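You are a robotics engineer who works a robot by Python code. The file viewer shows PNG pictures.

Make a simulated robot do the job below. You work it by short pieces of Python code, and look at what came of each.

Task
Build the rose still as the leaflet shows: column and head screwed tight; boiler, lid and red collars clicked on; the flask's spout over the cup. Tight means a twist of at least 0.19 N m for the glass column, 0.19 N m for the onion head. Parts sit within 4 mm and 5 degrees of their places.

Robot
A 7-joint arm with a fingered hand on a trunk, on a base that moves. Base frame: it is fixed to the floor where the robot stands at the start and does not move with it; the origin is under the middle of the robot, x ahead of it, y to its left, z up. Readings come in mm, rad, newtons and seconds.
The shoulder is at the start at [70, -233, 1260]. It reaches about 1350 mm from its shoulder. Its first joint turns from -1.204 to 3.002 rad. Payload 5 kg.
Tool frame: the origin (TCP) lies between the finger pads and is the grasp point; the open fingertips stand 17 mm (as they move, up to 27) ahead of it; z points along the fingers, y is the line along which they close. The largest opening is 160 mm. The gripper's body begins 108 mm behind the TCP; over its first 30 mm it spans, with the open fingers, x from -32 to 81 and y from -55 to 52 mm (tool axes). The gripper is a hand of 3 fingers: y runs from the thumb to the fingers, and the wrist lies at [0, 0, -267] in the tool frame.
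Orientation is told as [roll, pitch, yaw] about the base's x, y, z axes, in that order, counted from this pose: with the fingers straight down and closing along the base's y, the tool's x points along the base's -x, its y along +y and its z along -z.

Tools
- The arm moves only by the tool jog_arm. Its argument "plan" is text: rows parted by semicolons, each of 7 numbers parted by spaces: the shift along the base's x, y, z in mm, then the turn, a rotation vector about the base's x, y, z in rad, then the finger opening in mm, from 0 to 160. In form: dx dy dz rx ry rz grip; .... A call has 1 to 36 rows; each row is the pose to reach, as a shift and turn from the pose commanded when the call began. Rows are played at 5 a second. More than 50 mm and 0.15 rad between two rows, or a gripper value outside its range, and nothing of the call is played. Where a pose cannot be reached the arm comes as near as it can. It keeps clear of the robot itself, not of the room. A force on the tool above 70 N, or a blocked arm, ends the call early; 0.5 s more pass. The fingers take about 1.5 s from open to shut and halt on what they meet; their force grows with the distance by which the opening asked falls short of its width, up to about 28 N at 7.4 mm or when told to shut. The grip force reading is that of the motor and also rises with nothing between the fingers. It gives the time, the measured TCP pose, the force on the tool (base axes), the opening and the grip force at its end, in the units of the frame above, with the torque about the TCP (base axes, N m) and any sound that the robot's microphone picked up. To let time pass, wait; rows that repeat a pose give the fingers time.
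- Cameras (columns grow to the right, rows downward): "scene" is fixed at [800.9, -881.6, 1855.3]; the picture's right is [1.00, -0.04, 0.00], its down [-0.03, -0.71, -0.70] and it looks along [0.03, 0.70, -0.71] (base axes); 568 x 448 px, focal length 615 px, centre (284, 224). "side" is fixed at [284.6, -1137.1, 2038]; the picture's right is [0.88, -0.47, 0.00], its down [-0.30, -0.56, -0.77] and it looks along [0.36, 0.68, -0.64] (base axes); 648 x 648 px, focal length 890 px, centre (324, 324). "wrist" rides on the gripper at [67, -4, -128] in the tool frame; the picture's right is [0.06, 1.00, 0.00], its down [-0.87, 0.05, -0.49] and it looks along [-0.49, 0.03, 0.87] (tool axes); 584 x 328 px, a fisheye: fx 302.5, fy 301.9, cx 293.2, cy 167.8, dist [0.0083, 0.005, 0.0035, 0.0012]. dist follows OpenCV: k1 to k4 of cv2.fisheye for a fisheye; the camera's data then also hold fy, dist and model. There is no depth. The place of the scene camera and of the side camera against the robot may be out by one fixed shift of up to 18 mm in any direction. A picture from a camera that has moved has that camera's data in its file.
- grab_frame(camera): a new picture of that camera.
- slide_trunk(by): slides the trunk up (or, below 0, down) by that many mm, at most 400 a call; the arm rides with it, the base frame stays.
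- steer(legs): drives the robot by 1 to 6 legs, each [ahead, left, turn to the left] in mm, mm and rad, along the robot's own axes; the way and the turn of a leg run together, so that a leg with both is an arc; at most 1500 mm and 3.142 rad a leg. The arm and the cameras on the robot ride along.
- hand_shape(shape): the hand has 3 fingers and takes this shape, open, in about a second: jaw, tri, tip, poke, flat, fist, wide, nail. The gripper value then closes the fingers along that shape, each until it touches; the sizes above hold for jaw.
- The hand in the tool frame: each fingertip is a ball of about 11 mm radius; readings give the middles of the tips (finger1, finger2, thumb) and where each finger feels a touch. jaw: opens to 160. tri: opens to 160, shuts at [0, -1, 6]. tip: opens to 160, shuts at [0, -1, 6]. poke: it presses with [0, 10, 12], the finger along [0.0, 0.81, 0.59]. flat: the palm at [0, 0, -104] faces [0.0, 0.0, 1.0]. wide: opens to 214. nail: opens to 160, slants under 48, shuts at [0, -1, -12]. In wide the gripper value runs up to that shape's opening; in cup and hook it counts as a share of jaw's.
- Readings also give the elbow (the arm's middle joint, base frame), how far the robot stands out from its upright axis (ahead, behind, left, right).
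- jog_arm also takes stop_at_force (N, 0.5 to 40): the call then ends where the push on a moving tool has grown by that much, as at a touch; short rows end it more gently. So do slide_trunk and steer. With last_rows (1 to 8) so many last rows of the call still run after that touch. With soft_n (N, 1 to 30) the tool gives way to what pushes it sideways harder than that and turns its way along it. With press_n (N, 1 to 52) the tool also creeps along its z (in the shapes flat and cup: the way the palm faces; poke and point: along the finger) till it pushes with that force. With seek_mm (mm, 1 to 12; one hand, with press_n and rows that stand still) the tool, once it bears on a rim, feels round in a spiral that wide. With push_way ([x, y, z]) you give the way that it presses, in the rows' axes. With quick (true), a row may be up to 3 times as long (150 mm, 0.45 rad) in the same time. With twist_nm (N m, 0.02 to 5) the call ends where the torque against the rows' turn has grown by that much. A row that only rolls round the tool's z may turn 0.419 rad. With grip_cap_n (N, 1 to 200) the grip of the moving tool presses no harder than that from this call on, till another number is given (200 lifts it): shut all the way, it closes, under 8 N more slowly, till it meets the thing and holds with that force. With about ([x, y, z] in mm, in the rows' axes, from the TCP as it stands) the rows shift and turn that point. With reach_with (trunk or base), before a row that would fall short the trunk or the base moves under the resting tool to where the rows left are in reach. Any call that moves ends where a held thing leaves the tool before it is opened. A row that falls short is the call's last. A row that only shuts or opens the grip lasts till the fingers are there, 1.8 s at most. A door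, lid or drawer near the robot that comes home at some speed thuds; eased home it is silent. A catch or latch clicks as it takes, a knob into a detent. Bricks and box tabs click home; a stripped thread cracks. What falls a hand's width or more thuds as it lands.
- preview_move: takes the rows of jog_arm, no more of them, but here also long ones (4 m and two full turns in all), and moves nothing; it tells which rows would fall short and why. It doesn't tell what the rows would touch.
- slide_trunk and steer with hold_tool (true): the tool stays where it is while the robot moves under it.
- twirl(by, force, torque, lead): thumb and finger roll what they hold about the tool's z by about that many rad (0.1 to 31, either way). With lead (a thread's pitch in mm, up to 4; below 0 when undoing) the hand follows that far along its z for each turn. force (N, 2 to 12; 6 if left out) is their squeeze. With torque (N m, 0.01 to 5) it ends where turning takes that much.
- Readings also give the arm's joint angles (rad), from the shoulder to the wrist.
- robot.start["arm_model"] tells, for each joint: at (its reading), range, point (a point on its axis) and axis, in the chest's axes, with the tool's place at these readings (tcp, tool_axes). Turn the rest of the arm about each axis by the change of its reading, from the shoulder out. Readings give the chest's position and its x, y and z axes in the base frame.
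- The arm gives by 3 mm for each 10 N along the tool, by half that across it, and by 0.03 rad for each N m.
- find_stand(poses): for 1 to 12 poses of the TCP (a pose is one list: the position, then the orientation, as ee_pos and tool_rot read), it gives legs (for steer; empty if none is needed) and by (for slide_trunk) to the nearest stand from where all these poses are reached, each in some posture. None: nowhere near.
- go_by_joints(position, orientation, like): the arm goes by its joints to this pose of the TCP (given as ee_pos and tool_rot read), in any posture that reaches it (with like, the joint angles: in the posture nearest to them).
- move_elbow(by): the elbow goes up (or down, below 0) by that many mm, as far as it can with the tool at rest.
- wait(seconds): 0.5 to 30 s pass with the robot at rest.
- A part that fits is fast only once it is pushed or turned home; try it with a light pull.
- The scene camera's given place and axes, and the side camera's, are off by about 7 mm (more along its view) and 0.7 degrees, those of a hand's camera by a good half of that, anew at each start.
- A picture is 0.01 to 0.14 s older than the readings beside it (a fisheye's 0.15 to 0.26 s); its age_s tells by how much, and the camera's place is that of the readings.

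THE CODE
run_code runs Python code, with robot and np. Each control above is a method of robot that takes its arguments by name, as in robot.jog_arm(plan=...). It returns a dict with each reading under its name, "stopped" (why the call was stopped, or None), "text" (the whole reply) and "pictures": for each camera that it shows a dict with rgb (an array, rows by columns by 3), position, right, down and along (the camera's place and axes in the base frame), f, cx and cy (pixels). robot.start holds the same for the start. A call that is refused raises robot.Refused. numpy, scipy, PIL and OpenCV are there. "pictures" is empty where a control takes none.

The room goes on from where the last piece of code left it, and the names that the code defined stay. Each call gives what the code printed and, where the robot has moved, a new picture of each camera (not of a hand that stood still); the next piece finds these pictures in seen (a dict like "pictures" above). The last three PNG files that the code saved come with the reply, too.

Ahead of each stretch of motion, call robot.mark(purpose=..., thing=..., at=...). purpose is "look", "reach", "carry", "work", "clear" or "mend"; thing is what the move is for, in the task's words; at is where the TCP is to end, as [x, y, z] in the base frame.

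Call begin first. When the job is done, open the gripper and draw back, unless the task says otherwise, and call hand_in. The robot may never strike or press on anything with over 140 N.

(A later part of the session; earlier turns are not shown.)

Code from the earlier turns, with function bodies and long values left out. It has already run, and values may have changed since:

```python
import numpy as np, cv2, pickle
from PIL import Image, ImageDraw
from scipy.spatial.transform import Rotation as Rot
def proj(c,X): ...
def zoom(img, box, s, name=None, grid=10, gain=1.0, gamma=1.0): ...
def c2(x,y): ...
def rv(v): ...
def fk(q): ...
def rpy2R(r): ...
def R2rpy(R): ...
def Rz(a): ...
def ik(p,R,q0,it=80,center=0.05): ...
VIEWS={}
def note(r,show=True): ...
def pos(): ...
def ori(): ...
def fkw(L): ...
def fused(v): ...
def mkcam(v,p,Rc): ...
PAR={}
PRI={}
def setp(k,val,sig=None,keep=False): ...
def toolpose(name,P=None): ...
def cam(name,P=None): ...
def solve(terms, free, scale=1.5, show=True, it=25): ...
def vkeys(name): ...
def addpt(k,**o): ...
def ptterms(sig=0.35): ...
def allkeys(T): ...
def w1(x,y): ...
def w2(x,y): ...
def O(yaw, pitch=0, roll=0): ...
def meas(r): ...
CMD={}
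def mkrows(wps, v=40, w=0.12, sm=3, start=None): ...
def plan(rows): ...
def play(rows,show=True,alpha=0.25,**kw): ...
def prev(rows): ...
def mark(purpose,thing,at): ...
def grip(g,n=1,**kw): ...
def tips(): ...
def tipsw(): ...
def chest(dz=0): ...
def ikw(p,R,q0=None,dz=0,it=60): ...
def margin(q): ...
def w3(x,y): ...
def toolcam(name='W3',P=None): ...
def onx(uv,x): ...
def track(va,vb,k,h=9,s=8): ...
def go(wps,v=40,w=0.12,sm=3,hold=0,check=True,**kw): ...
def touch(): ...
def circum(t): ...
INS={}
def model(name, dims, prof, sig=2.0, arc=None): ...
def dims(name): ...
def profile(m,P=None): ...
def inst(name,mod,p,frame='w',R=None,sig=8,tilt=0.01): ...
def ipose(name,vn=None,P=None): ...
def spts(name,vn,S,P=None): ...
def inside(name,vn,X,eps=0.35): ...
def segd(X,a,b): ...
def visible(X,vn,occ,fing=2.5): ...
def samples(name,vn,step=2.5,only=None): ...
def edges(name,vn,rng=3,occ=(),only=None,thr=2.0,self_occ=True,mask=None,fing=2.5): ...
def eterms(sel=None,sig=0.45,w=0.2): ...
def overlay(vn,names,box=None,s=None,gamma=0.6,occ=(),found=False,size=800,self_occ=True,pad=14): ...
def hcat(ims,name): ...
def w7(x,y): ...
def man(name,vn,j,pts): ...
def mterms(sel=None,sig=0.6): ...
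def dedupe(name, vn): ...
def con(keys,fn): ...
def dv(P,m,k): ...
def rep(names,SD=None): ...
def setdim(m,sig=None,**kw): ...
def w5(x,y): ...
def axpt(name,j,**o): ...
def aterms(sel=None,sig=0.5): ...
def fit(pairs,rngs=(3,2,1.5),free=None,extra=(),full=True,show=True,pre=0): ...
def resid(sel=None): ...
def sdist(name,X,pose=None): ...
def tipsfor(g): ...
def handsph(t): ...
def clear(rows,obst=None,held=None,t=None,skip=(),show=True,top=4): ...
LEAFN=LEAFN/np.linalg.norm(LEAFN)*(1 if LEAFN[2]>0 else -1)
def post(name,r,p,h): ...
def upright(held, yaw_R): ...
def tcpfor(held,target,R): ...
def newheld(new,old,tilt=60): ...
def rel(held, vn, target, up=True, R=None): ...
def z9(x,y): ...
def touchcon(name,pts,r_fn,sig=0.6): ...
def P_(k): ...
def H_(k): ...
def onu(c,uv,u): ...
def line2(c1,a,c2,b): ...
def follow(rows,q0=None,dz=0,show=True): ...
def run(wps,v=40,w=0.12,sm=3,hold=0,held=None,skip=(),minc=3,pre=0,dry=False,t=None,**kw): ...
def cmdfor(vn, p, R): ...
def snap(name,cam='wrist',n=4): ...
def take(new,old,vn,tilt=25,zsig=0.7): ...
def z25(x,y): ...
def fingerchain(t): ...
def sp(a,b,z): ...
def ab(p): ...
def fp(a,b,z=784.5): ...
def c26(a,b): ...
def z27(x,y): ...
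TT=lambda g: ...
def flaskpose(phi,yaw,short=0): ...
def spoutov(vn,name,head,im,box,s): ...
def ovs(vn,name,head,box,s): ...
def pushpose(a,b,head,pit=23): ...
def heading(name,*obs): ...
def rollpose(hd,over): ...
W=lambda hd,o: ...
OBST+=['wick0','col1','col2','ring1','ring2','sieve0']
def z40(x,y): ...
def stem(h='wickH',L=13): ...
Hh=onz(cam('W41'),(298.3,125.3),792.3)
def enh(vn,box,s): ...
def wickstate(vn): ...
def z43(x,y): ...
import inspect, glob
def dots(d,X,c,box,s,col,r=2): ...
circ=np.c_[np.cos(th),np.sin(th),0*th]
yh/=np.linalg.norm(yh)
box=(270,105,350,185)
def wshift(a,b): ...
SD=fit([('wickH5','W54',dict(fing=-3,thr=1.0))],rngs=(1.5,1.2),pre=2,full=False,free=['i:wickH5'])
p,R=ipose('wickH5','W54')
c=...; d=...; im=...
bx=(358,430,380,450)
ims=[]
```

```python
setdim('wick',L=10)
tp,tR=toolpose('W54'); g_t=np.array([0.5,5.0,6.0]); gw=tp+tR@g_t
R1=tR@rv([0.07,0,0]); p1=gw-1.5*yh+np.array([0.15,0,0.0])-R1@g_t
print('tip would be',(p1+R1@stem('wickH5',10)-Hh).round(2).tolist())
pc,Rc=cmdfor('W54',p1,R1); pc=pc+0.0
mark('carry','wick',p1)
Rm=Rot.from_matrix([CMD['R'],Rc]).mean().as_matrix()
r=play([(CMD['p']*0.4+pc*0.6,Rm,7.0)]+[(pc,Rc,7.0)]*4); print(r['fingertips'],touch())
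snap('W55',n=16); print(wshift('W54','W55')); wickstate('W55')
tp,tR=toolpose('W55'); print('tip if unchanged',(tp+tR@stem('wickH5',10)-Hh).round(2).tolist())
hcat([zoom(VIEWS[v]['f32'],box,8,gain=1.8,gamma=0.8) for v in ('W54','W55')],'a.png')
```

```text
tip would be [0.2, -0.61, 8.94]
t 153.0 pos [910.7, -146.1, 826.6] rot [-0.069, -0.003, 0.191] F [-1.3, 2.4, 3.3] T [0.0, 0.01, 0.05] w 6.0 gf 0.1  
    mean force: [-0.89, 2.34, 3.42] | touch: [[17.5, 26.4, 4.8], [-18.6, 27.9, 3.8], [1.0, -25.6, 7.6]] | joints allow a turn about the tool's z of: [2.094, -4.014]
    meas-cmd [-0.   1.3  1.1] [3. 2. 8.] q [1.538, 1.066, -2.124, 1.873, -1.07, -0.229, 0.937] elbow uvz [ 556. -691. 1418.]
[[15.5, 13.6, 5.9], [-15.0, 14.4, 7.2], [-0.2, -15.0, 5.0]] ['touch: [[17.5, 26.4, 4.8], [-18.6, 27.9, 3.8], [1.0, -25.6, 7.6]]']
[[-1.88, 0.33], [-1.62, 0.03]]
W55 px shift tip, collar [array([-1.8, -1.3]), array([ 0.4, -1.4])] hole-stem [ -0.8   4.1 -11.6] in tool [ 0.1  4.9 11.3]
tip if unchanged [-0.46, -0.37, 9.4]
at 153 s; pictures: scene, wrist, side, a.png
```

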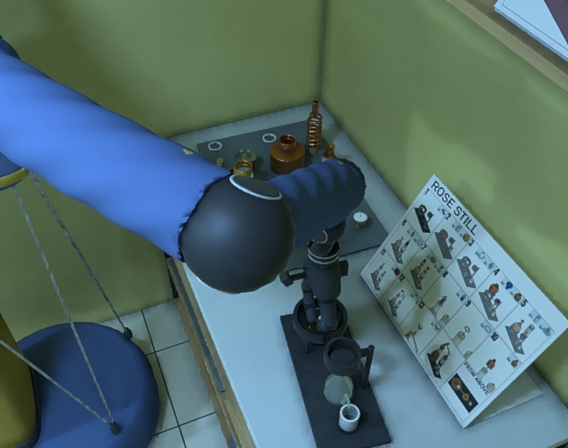

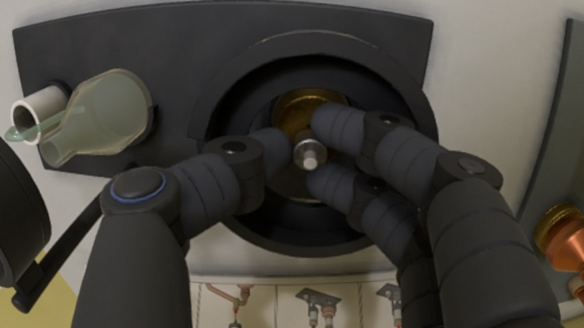

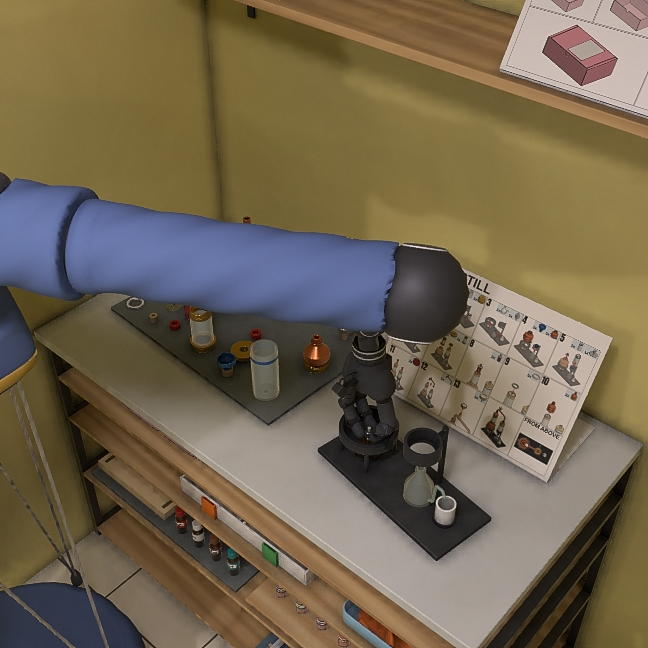

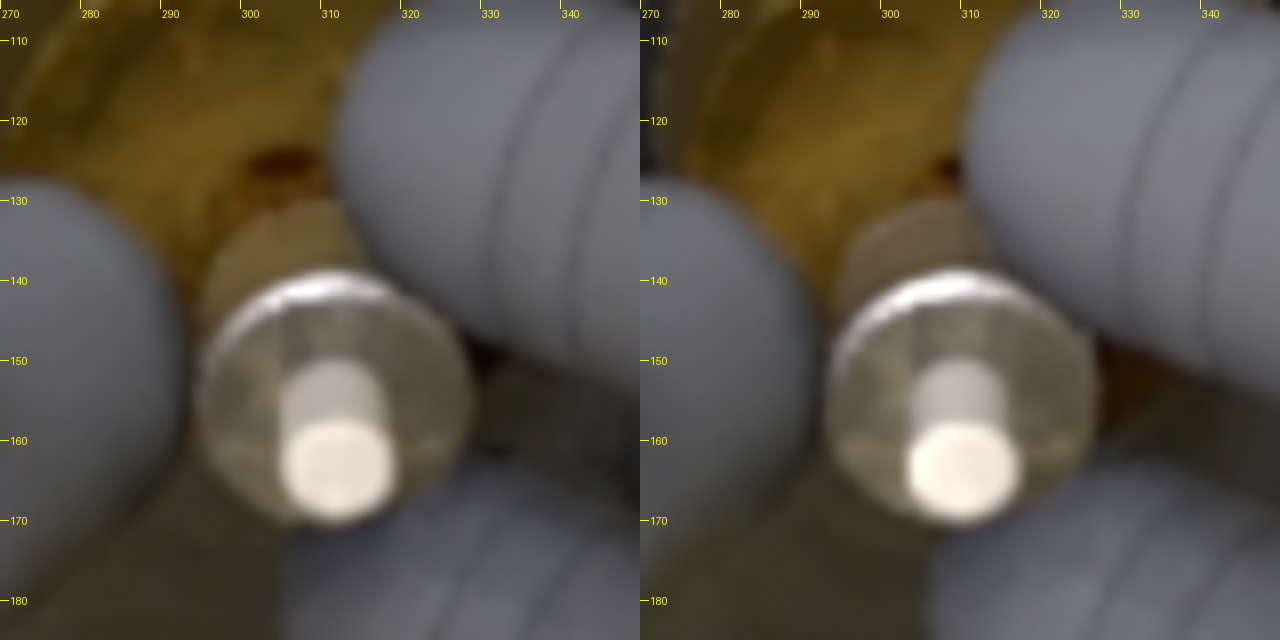

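```python
pc=CMD['p']+np.array([0.5,0.0,2.6]); mark('carry','wick',pc)
r=play([(pc,CMD['R'],10.3)]*5); print(r['fingertips'],touch())
snap('W56',n=16); print(wshift('W55','W56')); wickstate('W56')
hcat([zoom(VIEWS[v]['f32'],box,8,gain=1.8,gamma=0.8) for v in ('W55','W56')],'a.png')
```

```text
t 154.1 pos [910.5, -145.2, 828.3] rot [-0.065, -0.002, 0.188] F [-0.6, 2.0, 1.8] T [0.07, 0.0, -0.04] w 11.3 gf 0.2  
    mean force: [-0.96, 2.53, 1.4] | touch: [[21.3, 30.2, 6.2], [-19.6, 29.9, 5.6], [-2.3, -27.5, 9.7]] | joints allow a turn about the tool's z of: [2.094, -4.014]
    meas-cmd [-0.7  2.2  0.2] [6. 4. 5.] q [1.539, 1.066, -2.122, 1.874, -1.072, -0.227, 0.939] elbow uvz [ 556. -691. 1418.]
[[14.4, 16.0, 5.6], [-15.3, 15.9, 6.0], [-0.4, -16.9, 4.5]] ['touch: [[21.3, 30.2, 6.2], [-19.6, 29.9, 5.6], [-2.3, -27.5, 9.7]]']
[[-0.67, -6.32], [0.88, 6.32]]
W56 px shift tip, collar [array([4.3, 4.3]), array([4.3, 1.6])] hole-stem [ -0.9   3.4 -13.5] in tool [ 0.3  4.4 13.2]
at 154 s; pictures: scene, wrist, side, a.png
```

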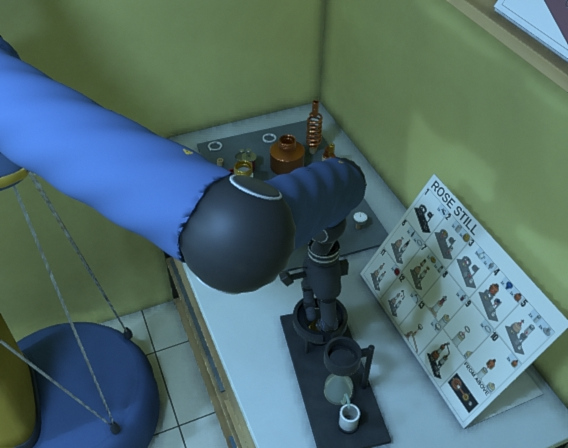

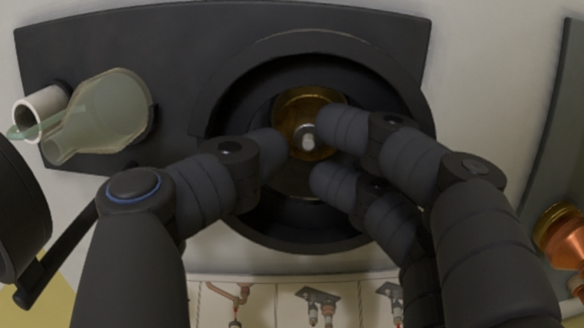

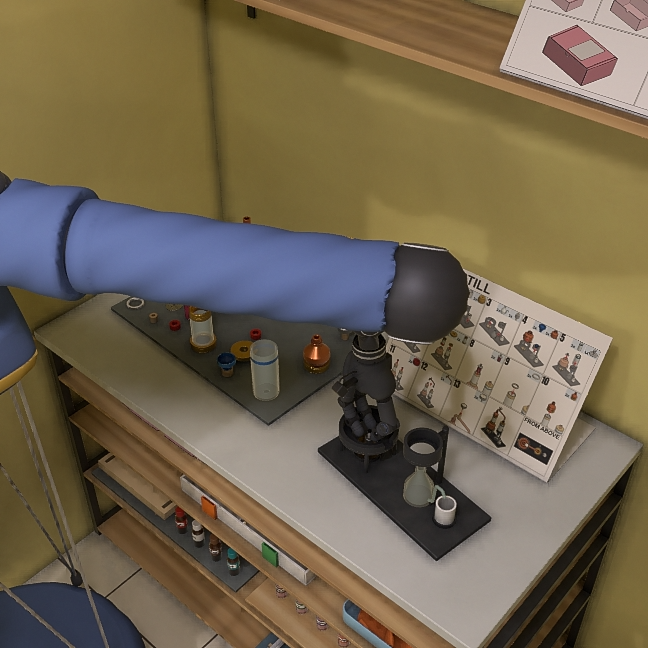

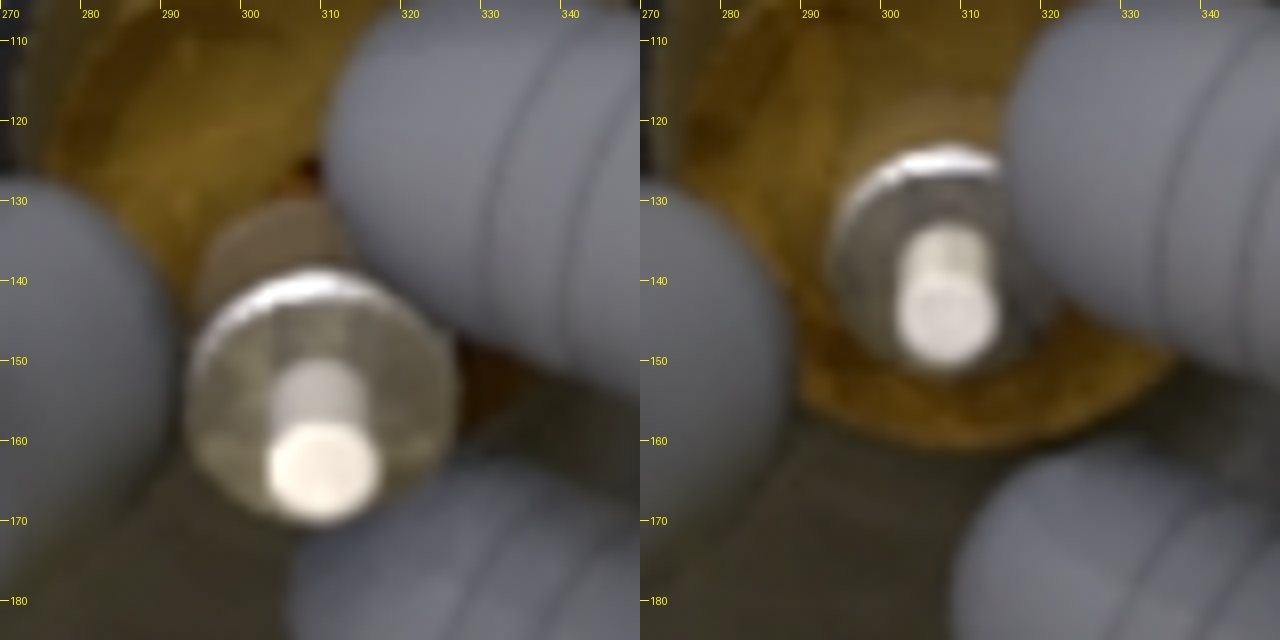

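```python
inst('wick','wick',Hh,sig=5,tilt=100)
SD=fit([('wick','W56',dict(fing=-2,thr=1.0))],rngs=(3,2,1.2),full=False,free=['i:wick']); rep(['wick'],SD); print(PAR['i:wick'][:3]-Hh)
snap('S15','side',16)
p,R=ipose('wick'); ims=[]
for vn,bx,s in (('W56',(285,110,340,165),12),('S15',(355,422,383,450),24)):
    im=zoom(VIEWS[vn]['f32'],bx,s,None,grid=5,gain=1.6,gamma=0.8); d=ImageDraw.Draw(im)
    for r_,z_ in ((3,19),(8,11.3),(8,0)): dots(d,Hh+(circ*r_+[0,0,z_]),cam(vn),bx,s,(0,255,0),1.5)
    ims.append(im)
hcat(ims,'a.png')
Image.fromarray(VIEWS['S0']['rgb']).crop((100,200,400,430)).resize((1500,1150),Image.BICUBIC).save('b.png')
print(sorted(glob.glob('*.png')))
```

```text
rms 0.83 n 51 it 3
wick [ 911.  -142.4  792.5    7.5   -8.2] [ 0.8  0.3  2.  21.2 20.9] {'rs': 3.1, 'L': 10.0, 'r': 8.0, 'hc': 11.3, 'rt': 3.0, 'ht': 7.7}
[ 0.7 -0.5  0.2]
['a.png', 'b.png', 'c.png']
at 154 s; pictures: a.png, b.png
```

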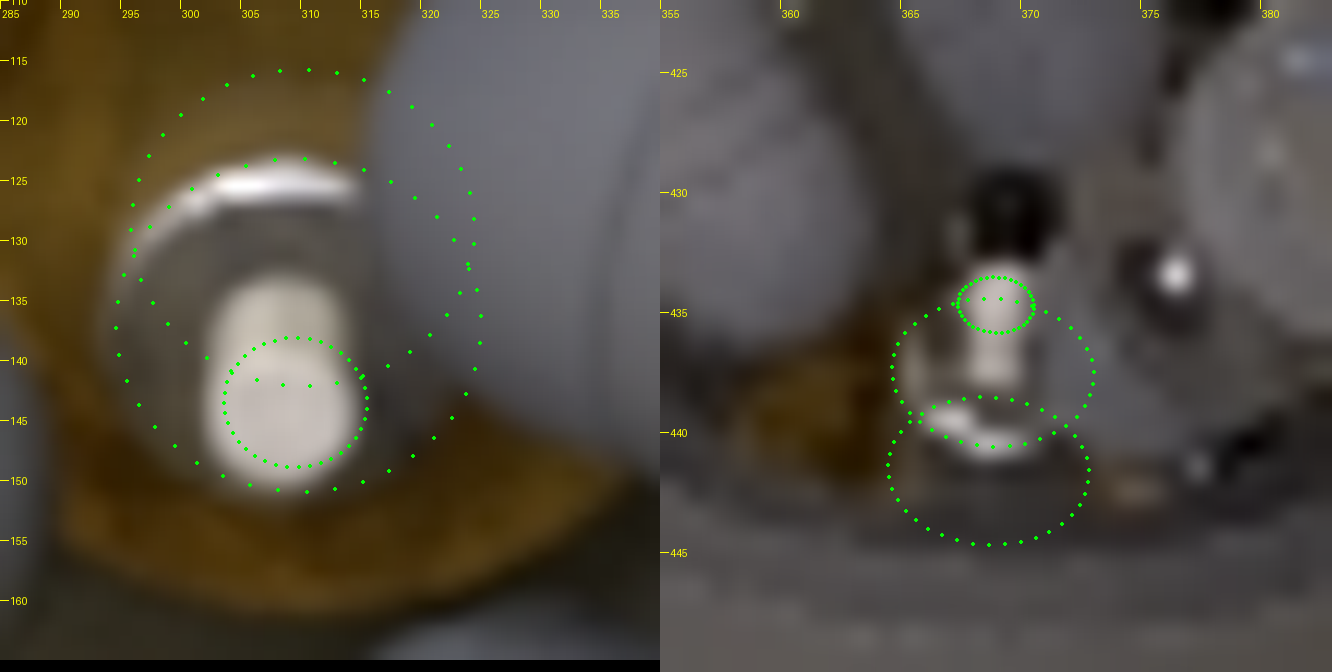

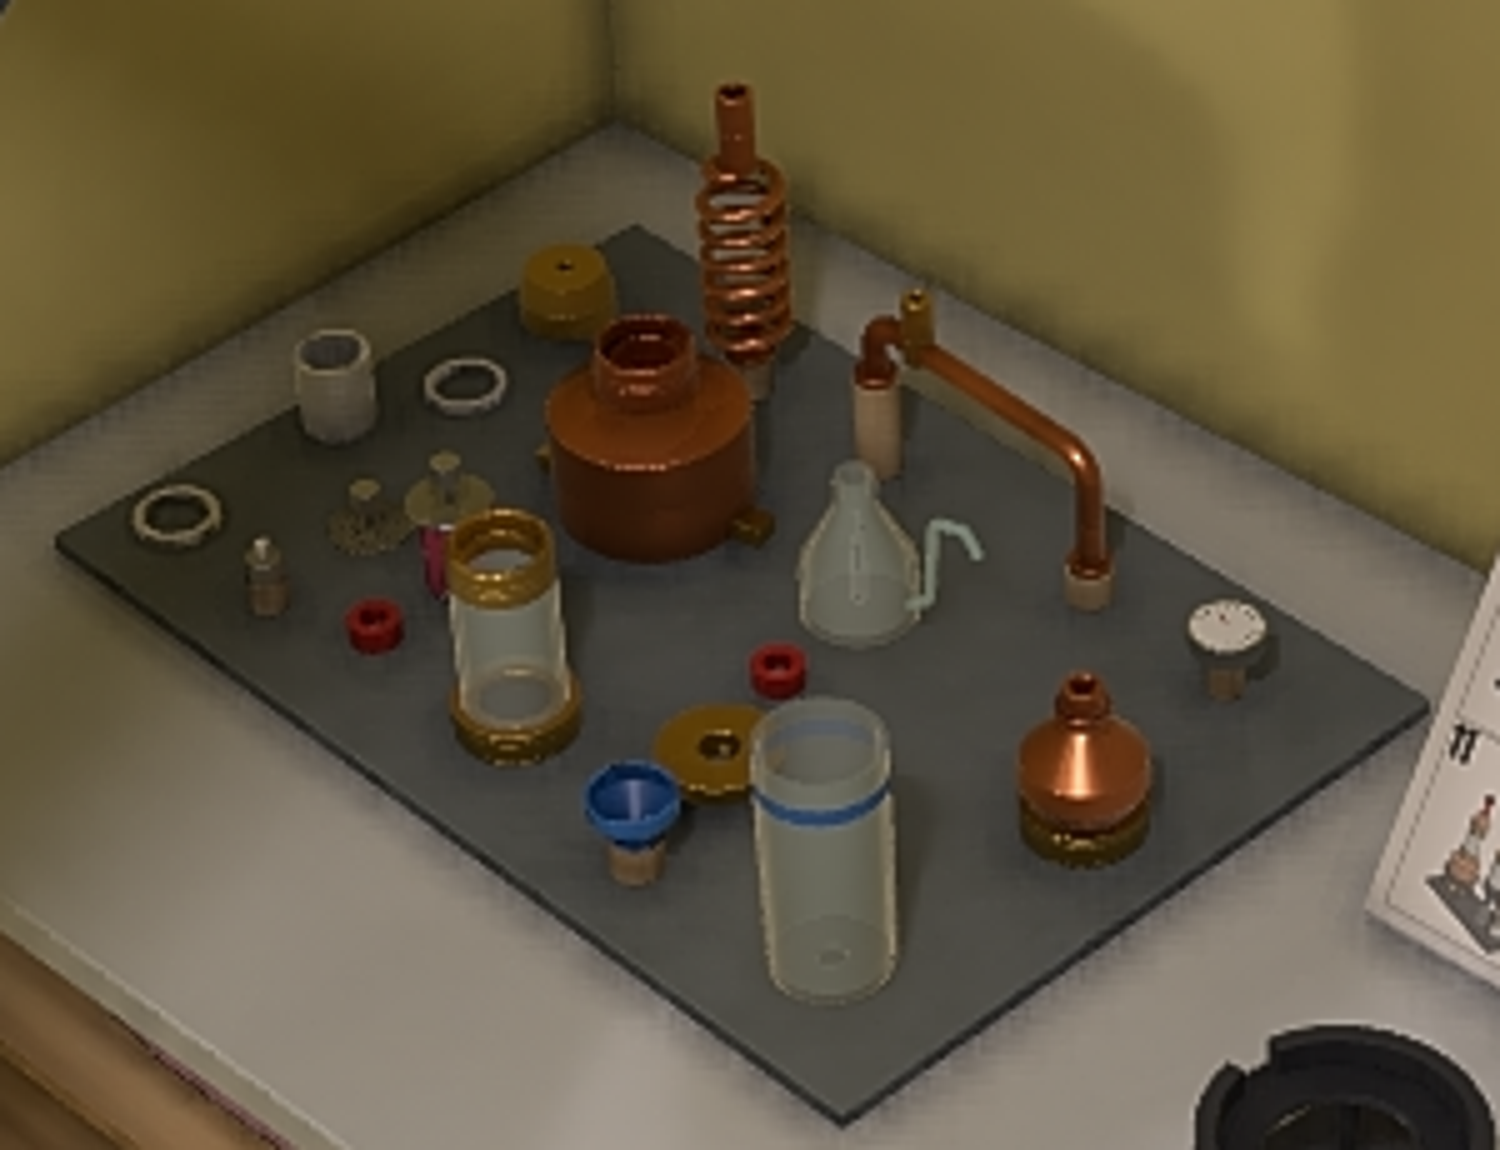

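```python
OBST.append('wick')
F0=np.array([761,195,790.]); L=[]
for vn,v in VIEWS.items():
    if v['cam']!='wrist': continue
    c=cam(vn); d=F0-c['position']; 
    if d@c['along']<=0: continue
    u=proj(c,F0)[0]
    if 10<u[0]<574 and 10<u[1]<318: L.append((np.linalg.norm(d),vn,u,np.degrees(np.arcsin(-d[2]/np.linalg.norm(d)))))
L.sort(key=lambda x:x[0]); print([(round(a),b,u.round().tolist(),round(e)) for a,b,u,e in L])
ims=[]
for a,b,u,e in L[:10]:
    h=int(302*38/a)+1; x,y=u.astype(int); im=zoom(VIEWS[b].get('f32',VIEWS[b]['rgb']),(x-h,y-h,x+h,y+h),190/h,None,gain=1.5,gamma=0.8); ImageDraw.Draw(im).text((150,360),b,fill=(255,0,0)); ims.append(im)
hcat(ims[:5],'a.png'); 
if len(ims)>5: hcat(ims[5:],'b.png')
hcat([zoom(VIEWS['S0'].get('f32',VIEWS['S0']['rgb']),(208,345,246,383),16,None,grid=5,gain=1.5,gamma=0.8),zoom(VIEWS['S15']['f32'],(208,345,246,383),16,None,grid=5,gain=1.5,gamma=0.8)],'c.png')
```

```text
[(323, 'W37', [17.0, 120.0], 26), (509, 'W12', [569.0, 137.0], 36), (524, 'W2', [122.0, 118.0], 53), (525, 'W1', [121.0, 118.0], 53), (530, 'W7', [504.0, 168.0], 31), (611, 'W0', [177.0, 232.0], 43)]
at 154 s; pictures: a.png, b.png, c.png
```

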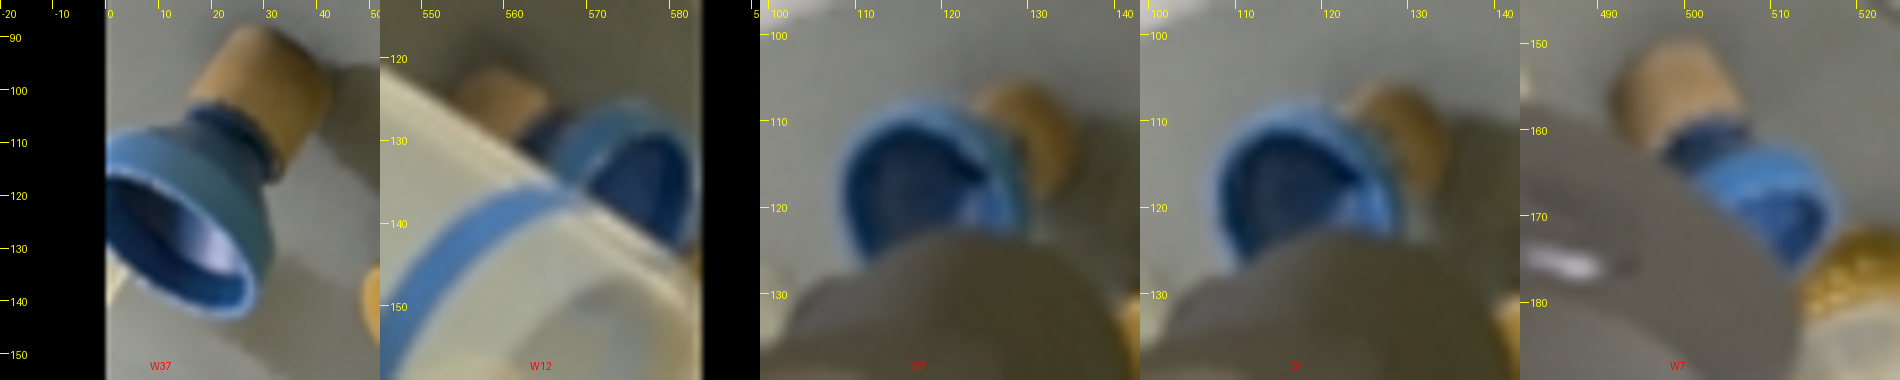

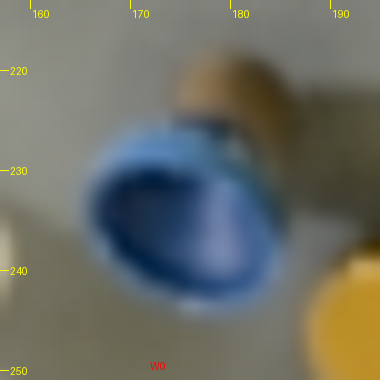

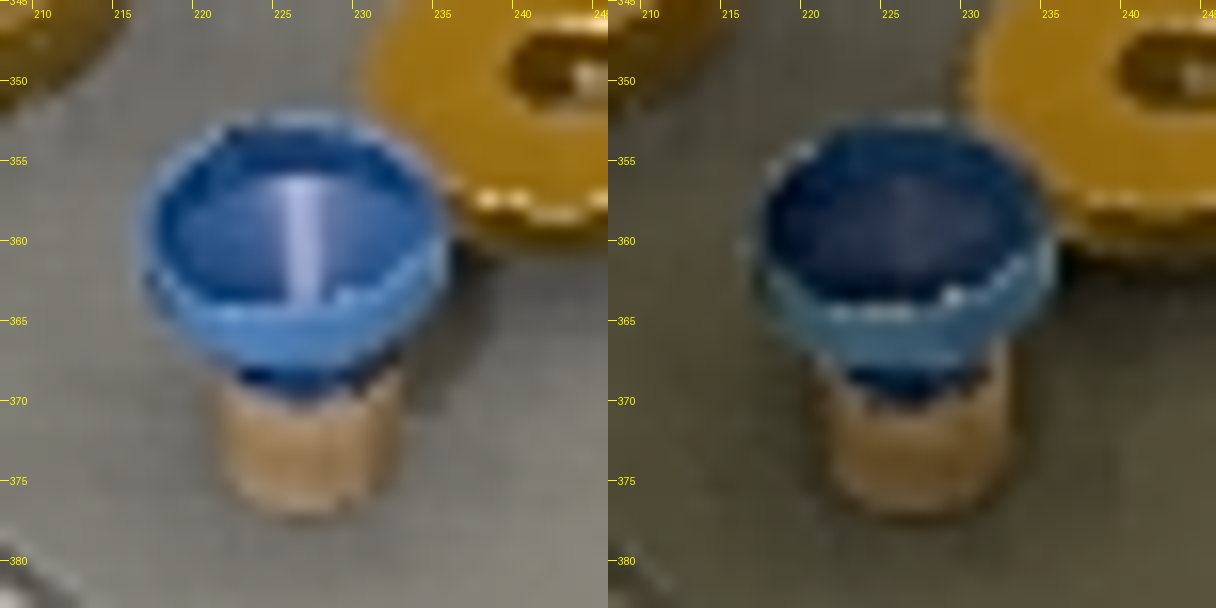

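```python
model('fun0',dict(rw=11.5,hw=18,rf=10,hf=2.5,rc=8,h1=33,r=18.5,H=41,ri=16.5),'[(0,0),(rw,0),(rw,hw),(rf,hw),(rf,hw+hf),(rc,hw+hf),(r,h1),(r,H),(ri,H),(ri,h1+0.7),(4,hw+2),(0,hw+2)]',sig=3)
inst('fun0','fun0',[761,195,761.8],sig=5); PRI['i:fun0'][1][2]=0.7
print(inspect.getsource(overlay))
def ov(vn,names,P,hw,size=380,gamma=0.7,occ=()):
    c=cam(vn); u=proj(c,P)[0]; h=max(6,int(c['f']*hw/np.linalg.norm(P-c['position']))+1); x,y=u.astype(int); bx=(x-h,y-h,x+h,y+h); s=size/2/h
    v=VIEWS[vn]; im=zoom(v.get('f32',v['rgb']),bx,s,None,gamma=gamma,gain=1.2,grid=10 if h<60 else 20); d=ImageDraw.Draw(im)
    for n in names:
        S=samples(n,vn,step=max(1.0,7/s)); X=spts(n,vn,S); X=X[visible(X,vn,[n]+list(occ),-2)]
        if len(X): dots(d,X,c,bx,s,(0,255,0),1)
    d.text((size//2,size-14),vn,fill=(255,0,0)); return im
hcat([ov(v,['fun0'],np.array([761,195,785.]),34) for v in ('W37','W0','W7','S0','C0')],'a.png')
```

```text
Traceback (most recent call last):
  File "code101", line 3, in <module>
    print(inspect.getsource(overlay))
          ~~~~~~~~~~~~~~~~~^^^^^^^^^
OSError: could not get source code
at 154 s; pictures: none, as the robot has not moved
```

```python
def ov(vn,names,P,hw,size=380,gamma=0.7,occ=(),raw=False):
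    c=cam(vn); u=proj(c,P)[0]; h=max(6,int(c['f']*hw/np.linalg.norm(P-c['position']))+1); x,y=u.astype(int); bx=(x-h,y-h,x+h,y+h); s=size/2/h
    v=VIEWS[vn]; im=zoom(v.get('f32',v['rgb']),bx,s,None,gamma=gamma,gain=1.2,grid=10 if h<60 else 20); d=ImageDraw.Draw(im)
    for n in ([] if raw else names):
        S=samples(n,vn,step=max(1.0,7/s)); X=spts(n,vn,S); X=X[visible(X,vn,[n]+list(occ),-2)]
        if len(X): dots(d,X,c,bx,s,(0,255,0),1)
    d.text((size//2,size-14),vn,fill=(255,0,0)); return im
FP=np.array([761,195,785.])
hcat([ov(v,['fun0'],FP,34) for v in ('W37','W0','W7','S0','C0')],'a.png')
SD=fit([('fun0',v,dict(thr=1.5)) for v in ('W37','W0','W1','S0','C0')],rngs=(3,2,1.5,1.2),full=False,free=['i:fun0','d:fun0','v:W37']); rep(['fun0'],SD); print(SD['d:fun0'])
hcat([ov(v,['fun0'],FP,34) for v in ('W37','W0','W7','S0','C0')],'b.png')
```

```text
rms 0.78 n 274 it 2
fun0 [761.1 195.6 760.9  -0.    0. ] [0.3 0.3 0.4 0.  0. ] {'rw': 12.0, 'hw': 17.6, 'rf': 9.8, 'hf': 3.6, 'rc': 8.5, 'h1': 32.8, 'r': 19.4, 'H': 41.0, 'ri': 16.8}
[0.3 0.5 0.4 0.6 1.  0.5 0.3 0.4 0.3]
at 154 s; pictures: a.png, b.png
```

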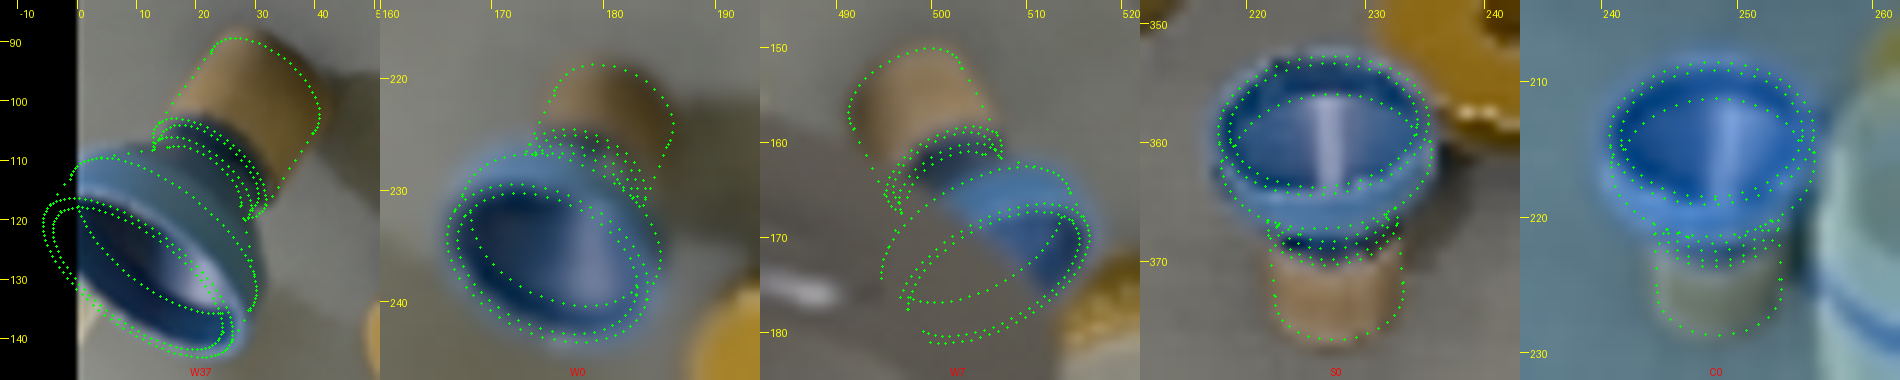

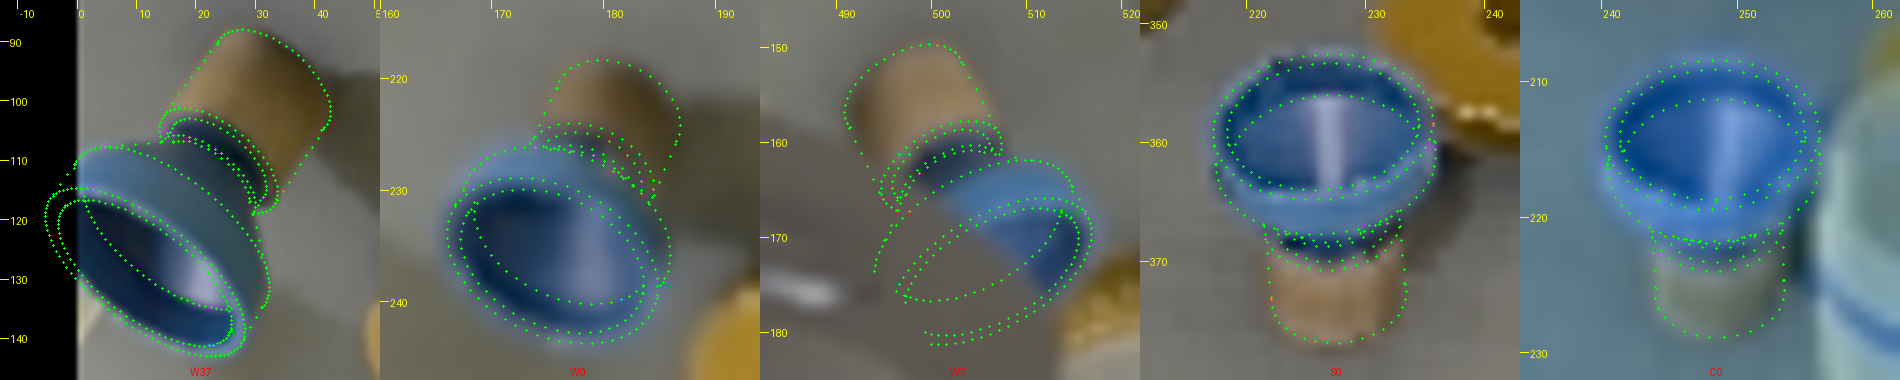

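```python
OBST.remove('o_funnel'); OBST.append('fun0')
Fp=PAR['i:fun0'][:3].copy(); Rf=O(-20)@rv([-0.027,0,0])
zg=Fp[2]+37.3+5.6
pg=np.array([Fp[0],Fp[1],zg])-Rf@np.array([0,1.9,0]); 
p0=CMD['p'].copy()
mark('clear','wick',p0+[0,0,45])
wps=[(p0+[0,1,10],None,10.3,12),(p0+[-2,3,45],None,14,30),(np.array([850,-50,915.]),O(0),30),(np.array([765,110,915.]),Rf,52),(pg+[0,-8,70],Rf,56),(pg+[0,0,36],Rf,56,22)]
rows=run(wps,hold=3,dry=True,skip=('tripod','wick','burner'))
clear(rows[4:])
```

```text
clear: [('o_jar', (6.9, 'f2c', 10)), ('leg0', (14.0, 'f2c', 0)), ('o_column', (14.3, 'f1b', 15)), ('leg1', (14.8, 'f1c', 0))]
joint margin (0.26, 5, 5) err 0.0 q [ 1.4  0.6 -2.   2.  -1.2 -0.3  2.1] shelf (151, 12)
19 rows
clear: [('tripod', (-1.2, 'thc', 0)), ('o_jar', (6.9, 'f2c', 6)), ('wick', (6.9, 'f2c', 0)), ('leg0', (14.0, 'f2c', 0))]
at 154 s; pictures: none, as the robot has not moved
```

```python
wps=[(p0+[0,1,10],None,10.3,12),(p0+[-2,3,45],None,14,30),(np.array([835,-60,915.]),O(0),30),(np.array([745,90,925.]),Rf,52),(pg+[-2,-8,75],Rf,56),(pg+[0,0,36],Rf,56,22)]
mark('reach','blue funnel',pg)
r=run(wps,hold=3,skip=('tripod','wick','burner'),minc=10,grip_cap_n=20)
snap('W57',n=12); snap('S16','side',12); snap('C16','scene',12)
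SD=fit([('fun0','W57',dict(thr=1.5))]+[('fun0',v,dict(thr=1.5)) for v in ('W37','W0','W1','S0','C0')],rngs=(3,2,1.5,1.2),full=False,free=['i:fun0','d:fun0','v:W37','v:W57']); rep(['fun0'],SD); print(PAR['v:W57'])
hcat([ov('W57',['fun0'],FP,34,760,raw=True),ov('W57',['fun0'],FP,34,760)],'a.png')
```

```text
clear: [('o_jar', (12.9, 'f2c', 10)), ('leg0', (14.0, 'f2c', 0)), ('o_column', (14.3, 'f1b', 15)), ('leg1', (14.8, 'f1c', 0))]
joint margin (0.25, 5, 3) err 0.0 q [ 1.4  0.6 -2.   2.  -1.2 -0.3  2.1] shelf (148, 12)
t 158.0 pos [760.6, 194.2, 839.1] rot [0.031, 0.002, -0.345] F [-0.1, -0.1, 0.0] T [0.01, 0.03, 0.02] w 55.0 gf 0.0  
    mean force: [0.03, -0.12, 0.14] | joints allow a turn about the tool's z of: [0.873, -5.236]
    meas-cmd [ 0.1  0.3 -0.6] [4. 1. 4.] q [1.443, 0.555, -1.984, 2.005, -1.147, -0.312, 2.105] elbow uvz [ 748. -484. 1370.]
rms 0.83 n 449 it 3
fun0 [760.8 195.6 761.    0.    0. ] [0.3 0.3 0.4 0.  0. ] {'rw': 12.0, 'hw': 17.5, 'rf': 9.8, 'hf': 3.4, 'rc': 8.0, 'h1': 32.6, 'r': 19.7, 'H': 41.0, 'ri': 17.7}
[ 0.3 -0.8 -0.5 -0.1 -0.  -0. ]
at 158 s; pictures: scene, wrist, side, a.png
```

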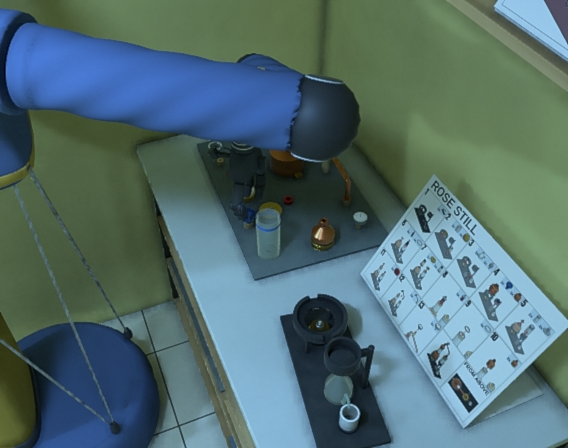

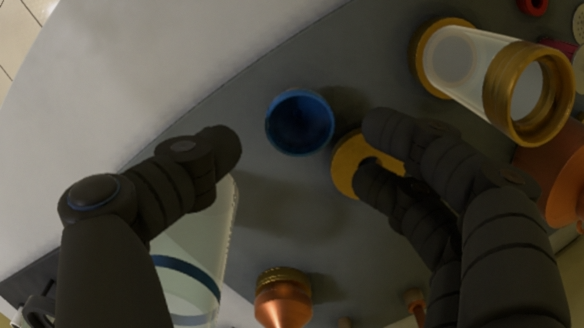

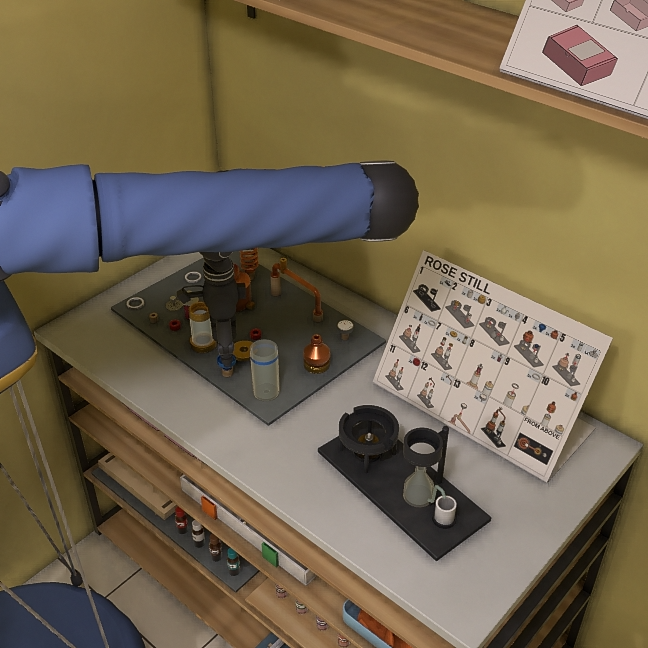

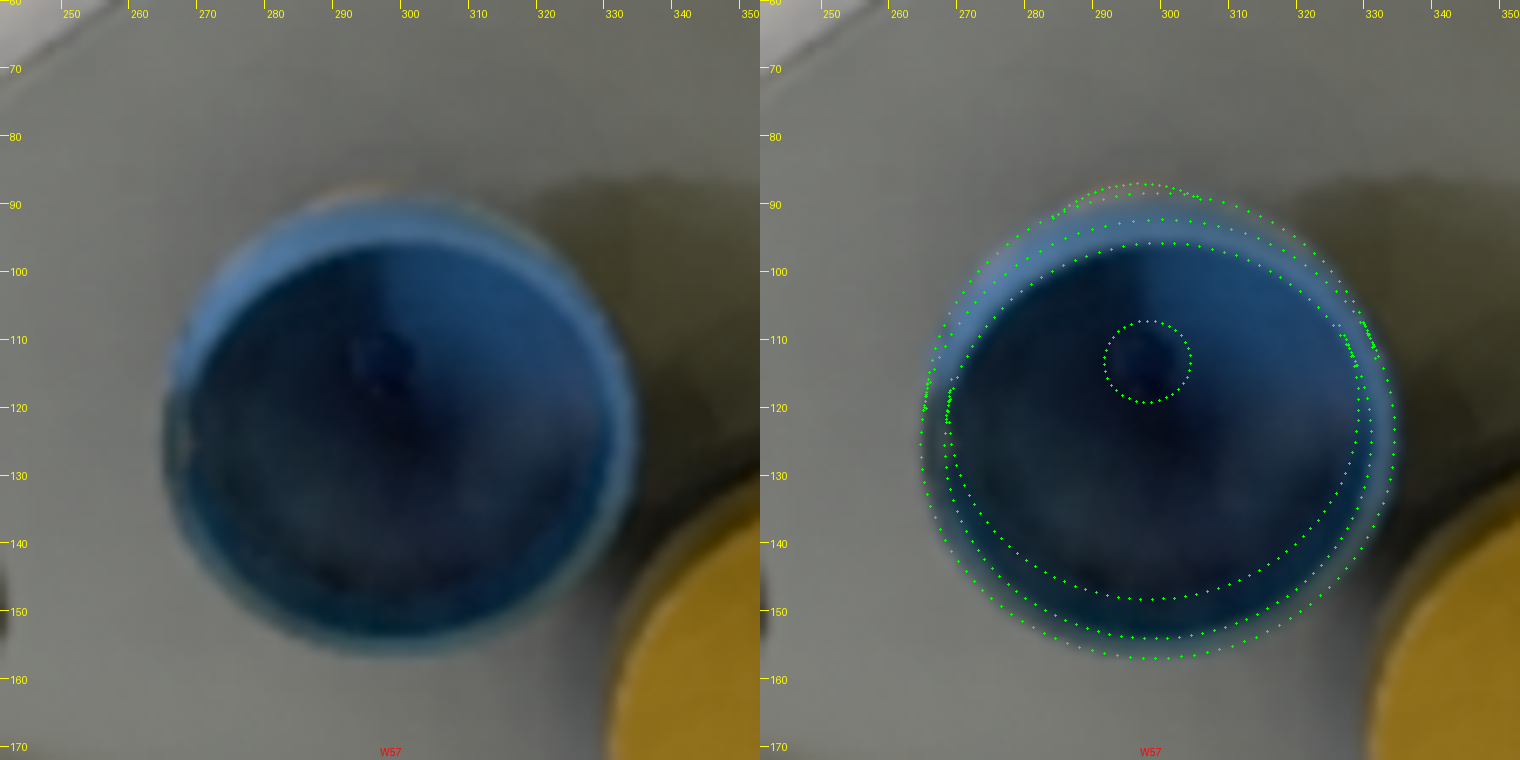

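```python
A0=np.array([1023,40,752.]); E1=np.array([144.6,-400,0]); E2=np.array([138,47,267.])
def leaf(vn,s=2.6,u=(0,1),w=(0,1)):
    W=int(np.linalg.norm(E1)*s*(u[1]-u[0])); H=int(np.linalg.norm(E2)*s*(w[1]-w[0])); a,b=np.meshgrid(np.linspace(*u,W),np.linspace(w[1],w[0],H))
    X=A0+a.reshape(-1,1)*E1+b.reshape(-1,1)*E2; c=cam(vn); uv=proj(c,X).reshape(H,W,2).astype(np.float32)-0.5
    v=VIEWS[vn]; return Image.fromarray(np.clip(255*(cv2.remap(np.asarray(v.get('f32',v['rgb']),np.float32),uv[...,0],uv[...,1],cv2.INTER_CUBIC).clip(0)/255*1.25)**0.85,0,255).astype(np.uint8))
L=[]
for vn,v in VIEWS.items():
    if v['cam']!='wrist': continue
    c=cam(vn); X=A0+0.7*E1+0.75*E2; d=X-c['position']
    if d@c['along']>0:
        u=proj(c,X)[0]
        if 10<u[0]<574 and 10<u[1]<318: L.append((round(np.linalg.norm(d)),vn,u.round().tolist(),round(abs(d@LEAFN)/np.linalg.norm(d),2)))
print(sorted(L))
leaf(sorted(L)[0][1],3.2).save('a.png'); leaf('S16',3.2).save('b.png')
```

```text
[(481, 'W7', [102.0, 276.0], np.float64(0.94)), (954, 'W2', [22.0, 314.0], np.float64(0.46)), (955, 'W1', [22.0, 314.0], np.float64(0.46))]
at 158 s; pictures: a.png, b.png
```

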